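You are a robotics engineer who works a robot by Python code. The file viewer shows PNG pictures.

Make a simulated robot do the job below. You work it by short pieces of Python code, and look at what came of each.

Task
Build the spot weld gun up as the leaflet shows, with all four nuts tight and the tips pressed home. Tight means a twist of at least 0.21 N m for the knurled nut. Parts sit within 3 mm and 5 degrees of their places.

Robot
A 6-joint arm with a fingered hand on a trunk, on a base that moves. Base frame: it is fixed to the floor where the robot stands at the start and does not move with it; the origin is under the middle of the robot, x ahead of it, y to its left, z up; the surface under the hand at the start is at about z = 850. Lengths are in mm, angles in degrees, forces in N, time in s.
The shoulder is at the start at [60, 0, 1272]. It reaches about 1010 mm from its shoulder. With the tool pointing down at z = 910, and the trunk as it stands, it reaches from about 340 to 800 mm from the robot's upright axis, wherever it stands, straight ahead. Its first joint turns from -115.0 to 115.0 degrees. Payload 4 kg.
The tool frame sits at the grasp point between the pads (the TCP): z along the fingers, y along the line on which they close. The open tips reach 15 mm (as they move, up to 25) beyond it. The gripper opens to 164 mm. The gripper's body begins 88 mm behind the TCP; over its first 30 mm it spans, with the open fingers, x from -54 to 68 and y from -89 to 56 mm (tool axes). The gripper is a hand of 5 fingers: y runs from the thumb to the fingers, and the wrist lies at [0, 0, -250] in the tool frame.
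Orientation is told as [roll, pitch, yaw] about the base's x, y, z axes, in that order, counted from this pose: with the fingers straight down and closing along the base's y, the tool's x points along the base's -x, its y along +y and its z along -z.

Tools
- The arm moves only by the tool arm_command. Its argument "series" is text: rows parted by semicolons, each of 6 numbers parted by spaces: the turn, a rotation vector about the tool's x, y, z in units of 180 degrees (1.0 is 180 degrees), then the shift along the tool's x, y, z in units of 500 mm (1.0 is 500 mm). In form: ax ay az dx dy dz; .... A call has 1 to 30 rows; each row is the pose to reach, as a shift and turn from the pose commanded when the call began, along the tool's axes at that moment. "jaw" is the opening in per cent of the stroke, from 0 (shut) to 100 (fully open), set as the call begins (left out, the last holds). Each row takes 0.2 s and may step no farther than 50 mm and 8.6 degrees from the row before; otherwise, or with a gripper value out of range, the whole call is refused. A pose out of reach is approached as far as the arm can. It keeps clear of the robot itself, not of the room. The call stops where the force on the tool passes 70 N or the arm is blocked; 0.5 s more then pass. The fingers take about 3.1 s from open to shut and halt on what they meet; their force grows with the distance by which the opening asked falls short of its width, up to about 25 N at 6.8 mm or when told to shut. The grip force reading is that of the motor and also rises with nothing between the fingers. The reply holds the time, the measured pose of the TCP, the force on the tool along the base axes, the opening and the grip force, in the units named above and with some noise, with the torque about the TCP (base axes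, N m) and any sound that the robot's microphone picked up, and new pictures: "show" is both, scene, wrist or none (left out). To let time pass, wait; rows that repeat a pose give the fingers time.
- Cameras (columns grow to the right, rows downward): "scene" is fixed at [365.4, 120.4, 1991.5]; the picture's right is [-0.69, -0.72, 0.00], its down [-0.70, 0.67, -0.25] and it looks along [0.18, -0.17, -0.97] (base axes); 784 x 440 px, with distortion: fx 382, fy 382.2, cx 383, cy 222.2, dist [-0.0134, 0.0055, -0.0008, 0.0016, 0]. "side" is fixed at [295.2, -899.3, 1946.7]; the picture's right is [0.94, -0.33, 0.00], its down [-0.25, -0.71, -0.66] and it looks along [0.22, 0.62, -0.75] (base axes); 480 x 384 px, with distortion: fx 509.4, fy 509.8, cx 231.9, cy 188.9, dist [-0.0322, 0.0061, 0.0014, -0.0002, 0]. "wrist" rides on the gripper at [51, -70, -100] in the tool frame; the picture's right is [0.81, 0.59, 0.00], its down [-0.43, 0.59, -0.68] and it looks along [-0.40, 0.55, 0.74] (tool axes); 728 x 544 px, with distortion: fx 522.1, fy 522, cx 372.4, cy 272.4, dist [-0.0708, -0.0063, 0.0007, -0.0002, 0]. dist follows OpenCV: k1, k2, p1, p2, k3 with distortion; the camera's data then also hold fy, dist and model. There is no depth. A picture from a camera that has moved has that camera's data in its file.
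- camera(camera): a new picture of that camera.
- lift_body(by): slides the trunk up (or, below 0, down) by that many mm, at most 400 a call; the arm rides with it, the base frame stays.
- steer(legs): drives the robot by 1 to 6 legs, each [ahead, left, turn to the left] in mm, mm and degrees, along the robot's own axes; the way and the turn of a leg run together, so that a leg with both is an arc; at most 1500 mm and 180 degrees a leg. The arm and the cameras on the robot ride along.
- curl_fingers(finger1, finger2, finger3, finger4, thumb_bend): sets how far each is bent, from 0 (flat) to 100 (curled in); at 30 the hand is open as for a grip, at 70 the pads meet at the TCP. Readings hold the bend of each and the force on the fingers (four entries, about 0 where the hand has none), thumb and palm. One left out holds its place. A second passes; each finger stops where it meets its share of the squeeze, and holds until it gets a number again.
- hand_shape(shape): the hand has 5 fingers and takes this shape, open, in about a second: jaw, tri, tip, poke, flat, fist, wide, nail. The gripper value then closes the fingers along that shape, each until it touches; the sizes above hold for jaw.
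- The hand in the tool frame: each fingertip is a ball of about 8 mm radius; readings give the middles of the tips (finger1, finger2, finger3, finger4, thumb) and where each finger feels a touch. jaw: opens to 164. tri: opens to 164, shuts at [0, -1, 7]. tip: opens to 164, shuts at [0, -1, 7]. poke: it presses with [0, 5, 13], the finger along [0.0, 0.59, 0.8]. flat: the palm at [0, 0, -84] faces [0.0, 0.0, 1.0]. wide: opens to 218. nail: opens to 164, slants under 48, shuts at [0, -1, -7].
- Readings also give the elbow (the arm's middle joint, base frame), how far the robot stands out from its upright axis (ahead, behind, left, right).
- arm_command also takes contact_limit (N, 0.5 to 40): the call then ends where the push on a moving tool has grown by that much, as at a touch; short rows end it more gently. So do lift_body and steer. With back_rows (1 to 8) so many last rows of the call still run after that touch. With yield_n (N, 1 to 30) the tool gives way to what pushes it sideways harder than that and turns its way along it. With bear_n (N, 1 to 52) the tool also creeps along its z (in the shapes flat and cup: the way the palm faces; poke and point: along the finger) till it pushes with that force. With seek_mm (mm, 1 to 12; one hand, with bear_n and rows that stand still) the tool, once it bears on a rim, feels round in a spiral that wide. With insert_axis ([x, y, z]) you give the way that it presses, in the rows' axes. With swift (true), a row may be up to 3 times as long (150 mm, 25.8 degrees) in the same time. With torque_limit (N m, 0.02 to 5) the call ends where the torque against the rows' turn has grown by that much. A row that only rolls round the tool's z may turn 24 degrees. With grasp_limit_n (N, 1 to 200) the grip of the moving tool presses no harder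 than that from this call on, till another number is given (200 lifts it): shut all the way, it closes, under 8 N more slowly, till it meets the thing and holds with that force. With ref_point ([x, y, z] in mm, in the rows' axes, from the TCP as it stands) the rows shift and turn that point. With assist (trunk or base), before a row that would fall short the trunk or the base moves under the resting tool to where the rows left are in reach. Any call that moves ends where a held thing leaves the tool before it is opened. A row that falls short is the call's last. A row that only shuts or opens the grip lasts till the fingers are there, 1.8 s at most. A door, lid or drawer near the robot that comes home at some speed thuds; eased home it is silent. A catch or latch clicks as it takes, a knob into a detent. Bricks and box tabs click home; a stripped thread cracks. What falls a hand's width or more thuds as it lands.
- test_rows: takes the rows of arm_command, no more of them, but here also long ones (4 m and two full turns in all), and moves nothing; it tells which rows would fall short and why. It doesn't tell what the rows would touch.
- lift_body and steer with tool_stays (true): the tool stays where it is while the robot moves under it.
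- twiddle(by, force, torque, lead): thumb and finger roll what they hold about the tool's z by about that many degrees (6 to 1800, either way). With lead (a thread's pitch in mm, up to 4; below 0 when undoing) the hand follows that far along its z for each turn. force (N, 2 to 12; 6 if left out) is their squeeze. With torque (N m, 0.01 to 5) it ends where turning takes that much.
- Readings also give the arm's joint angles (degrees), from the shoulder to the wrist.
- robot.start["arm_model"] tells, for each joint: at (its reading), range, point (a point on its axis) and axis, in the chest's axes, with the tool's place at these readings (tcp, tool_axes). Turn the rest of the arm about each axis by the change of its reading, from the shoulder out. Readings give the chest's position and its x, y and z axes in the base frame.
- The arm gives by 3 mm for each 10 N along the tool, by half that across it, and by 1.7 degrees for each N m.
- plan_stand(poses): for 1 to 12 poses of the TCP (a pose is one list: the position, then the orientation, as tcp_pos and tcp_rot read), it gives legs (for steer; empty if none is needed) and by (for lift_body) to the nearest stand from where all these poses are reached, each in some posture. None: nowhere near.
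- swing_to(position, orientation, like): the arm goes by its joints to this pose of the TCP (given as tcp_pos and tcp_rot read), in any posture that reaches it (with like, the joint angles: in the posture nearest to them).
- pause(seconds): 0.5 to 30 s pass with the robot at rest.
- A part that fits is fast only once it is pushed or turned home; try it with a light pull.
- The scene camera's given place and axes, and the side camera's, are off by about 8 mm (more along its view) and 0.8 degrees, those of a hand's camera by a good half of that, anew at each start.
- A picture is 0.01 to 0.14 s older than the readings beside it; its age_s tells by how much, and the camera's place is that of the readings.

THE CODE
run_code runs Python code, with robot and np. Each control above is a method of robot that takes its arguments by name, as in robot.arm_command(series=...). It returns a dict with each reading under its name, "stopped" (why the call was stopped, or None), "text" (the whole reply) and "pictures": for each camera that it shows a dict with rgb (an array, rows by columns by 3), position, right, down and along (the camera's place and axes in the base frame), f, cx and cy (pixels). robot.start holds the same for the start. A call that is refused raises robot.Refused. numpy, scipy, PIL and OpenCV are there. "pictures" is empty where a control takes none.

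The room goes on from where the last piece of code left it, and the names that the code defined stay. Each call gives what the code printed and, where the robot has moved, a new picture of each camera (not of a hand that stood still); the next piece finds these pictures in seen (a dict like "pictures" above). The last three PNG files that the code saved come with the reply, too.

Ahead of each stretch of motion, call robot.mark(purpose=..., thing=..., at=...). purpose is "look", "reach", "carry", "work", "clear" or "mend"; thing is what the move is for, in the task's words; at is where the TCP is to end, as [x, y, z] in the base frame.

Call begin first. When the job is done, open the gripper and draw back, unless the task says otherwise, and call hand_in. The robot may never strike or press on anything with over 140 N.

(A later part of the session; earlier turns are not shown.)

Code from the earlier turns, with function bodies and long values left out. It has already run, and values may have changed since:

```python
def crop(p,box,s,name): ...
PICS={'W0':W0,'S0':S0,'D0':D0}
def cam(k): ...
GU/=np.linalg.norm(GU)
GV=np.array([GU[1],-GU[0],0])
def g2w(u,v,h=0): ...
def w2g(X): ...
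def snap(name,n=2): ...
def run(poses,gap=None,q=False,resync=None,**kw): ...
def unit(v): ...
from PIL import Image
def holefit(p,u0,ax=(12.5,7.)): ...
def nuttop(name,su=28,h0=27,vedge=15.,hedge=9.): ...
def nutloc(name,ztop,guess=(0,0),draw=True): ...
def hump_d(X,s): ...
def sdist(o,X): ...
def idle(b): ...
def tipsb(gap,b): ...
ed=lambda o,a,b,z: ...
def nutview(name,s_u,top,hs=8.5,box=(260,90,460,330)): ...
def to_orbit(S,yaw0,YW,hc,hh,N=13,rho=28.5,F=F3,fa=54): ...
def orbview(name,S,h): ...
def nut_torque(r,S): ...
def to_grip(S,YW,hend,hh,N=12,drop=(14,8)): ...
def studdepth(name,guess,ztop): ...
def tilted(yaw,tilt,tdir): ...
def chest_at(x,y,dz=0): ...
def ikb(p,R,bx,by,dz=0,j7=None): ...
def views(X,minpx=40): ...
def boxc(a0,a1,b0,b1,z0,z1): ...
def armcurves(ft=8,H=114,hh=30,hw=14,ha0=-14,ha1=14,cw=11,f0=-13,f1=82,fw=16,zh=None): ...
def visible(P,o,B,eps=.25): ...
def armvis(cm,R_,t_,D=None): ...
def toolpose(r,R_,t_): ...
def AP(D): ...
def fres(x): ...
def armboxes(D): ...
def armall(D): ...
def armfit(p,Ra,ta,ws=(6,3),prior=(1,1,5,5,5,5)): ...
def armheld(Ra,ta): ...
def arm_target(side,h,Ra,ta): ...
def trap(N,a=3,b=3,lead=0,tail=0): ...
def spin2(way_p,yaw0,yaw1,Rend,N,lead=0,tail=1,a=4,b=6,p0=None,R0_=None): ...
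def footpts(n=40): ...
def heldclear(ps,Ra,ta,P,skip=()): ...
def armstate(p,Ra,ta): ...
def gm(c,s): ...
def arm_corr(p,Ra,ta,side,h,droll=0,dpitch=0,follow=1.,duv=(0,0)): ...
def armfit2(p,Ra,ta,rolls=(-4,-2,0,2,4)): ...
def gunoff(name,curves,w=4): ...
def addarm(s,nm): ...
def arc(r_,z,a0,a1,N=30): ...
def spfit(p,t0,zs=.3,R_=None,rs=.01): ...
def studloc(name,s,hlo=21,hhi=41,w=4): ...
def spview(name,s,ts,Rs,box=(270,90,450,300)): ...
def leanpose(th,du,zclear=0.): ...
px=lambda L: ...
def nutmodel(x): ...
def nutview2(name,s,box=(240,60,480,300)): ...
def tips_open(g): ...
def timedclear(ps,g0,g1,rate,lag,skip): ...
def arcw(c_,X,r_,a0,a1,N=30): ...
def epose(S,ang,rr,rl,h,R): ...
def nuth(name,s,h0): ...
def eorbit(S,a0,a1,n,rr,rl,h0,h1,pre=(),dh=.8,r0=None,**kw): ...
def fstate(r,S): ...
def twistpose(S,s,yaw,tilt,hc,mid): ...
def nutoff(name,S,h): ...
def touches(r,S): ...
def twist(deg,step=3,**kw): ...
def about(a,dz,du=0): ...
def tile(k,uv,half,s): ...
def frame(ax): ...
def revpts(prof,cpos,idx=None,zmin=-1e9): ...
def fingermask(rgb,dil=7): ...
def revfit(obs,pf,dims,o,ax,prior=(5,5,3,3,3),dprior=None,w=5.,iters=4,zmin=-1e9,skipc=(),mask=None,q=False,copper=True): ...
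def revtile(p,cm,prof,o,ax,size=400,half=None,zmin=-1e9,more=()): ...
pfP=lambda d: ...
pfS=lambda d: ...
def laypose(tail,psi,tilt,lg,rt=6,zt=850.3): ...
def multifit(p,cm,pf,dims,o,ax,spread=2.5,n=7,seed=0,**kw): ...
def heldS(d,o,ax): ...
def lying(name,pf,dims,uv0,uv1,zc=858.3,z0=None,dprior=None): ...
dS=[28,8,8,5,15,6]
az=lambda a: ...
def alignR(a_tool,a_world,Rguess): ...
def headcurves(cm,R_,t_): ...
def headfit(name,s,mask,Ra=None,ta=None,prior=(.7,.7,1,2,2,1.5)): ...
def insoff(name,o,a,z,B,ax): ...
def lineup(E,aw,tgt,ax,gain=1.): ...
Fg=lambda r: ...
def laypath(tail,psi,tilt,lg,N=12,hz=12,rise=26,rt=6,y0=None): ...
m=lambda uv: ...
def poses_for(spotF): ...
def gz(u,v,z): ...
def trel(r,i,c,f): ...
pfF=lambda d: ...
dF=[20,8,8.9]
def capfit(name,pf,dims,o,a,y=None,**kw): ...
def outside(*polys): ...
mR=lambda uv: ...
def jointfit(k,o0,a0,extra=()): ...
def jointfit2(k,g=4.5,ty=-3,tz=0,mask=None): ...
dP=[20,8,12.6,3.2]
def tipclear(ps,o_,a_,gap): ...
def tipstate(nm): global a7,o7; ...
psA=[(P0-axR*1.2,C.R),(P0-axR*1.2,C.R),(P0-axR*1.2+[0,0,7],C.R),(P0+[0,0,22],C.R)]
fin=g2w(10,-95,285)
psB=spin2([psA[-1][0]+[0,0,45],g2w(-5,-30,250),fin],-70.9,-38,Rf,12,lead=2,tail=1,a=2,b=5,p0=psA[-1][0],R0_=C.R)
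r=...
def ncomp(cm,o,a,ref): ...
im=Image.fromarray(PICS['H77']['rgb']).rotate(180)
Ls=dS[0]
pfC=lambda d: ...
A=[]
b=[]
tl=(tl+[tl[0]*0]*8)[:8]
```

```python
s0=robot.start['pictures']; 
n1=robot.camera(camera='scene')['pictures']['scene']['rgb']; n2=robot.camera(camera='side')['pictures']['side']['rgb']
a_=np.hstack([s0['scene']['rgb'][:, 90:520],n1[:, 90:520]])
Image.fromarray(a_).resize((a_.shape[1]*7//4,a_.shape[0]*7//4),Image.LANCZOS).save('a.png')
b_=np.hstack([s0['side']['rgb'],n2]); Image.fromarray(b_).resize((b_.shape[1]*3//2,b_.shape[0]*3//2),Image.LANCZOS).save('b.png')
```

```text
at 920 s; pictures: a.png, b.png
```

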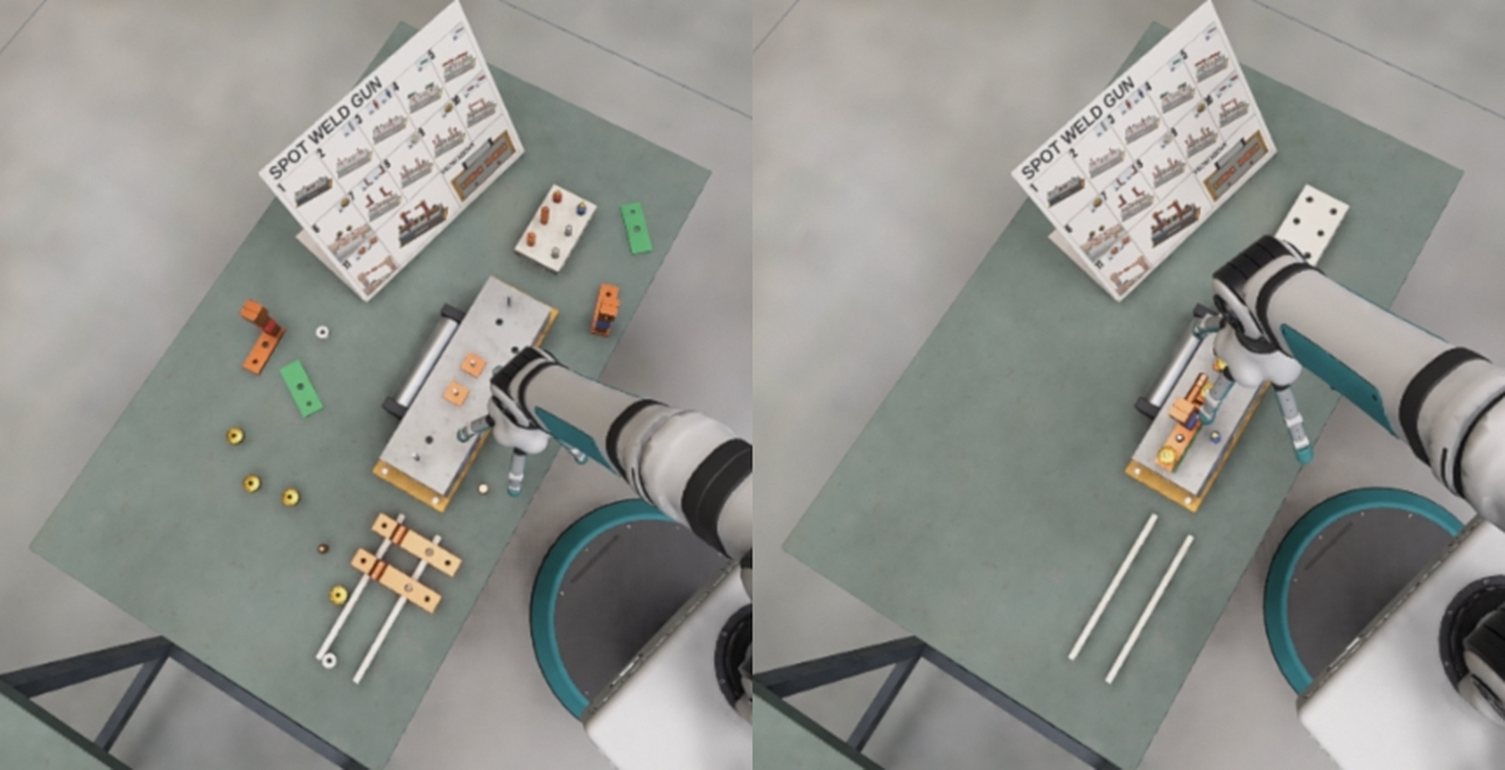

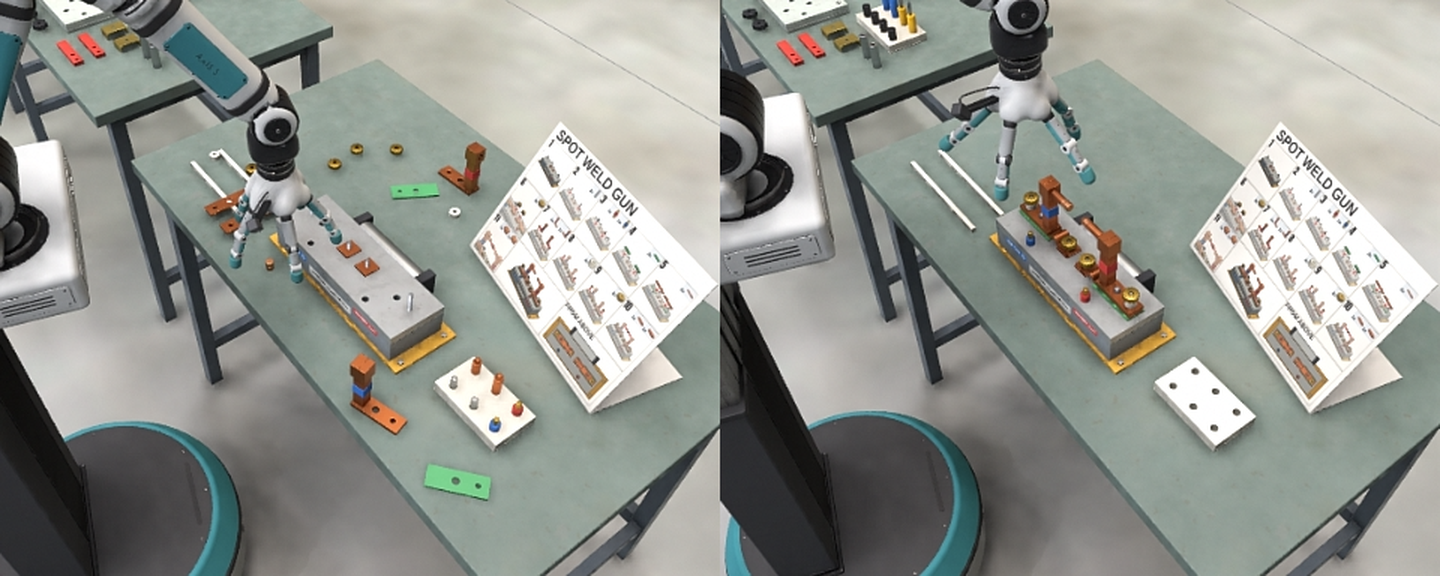

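Request:
hand_in()

```text
Handed in.
```

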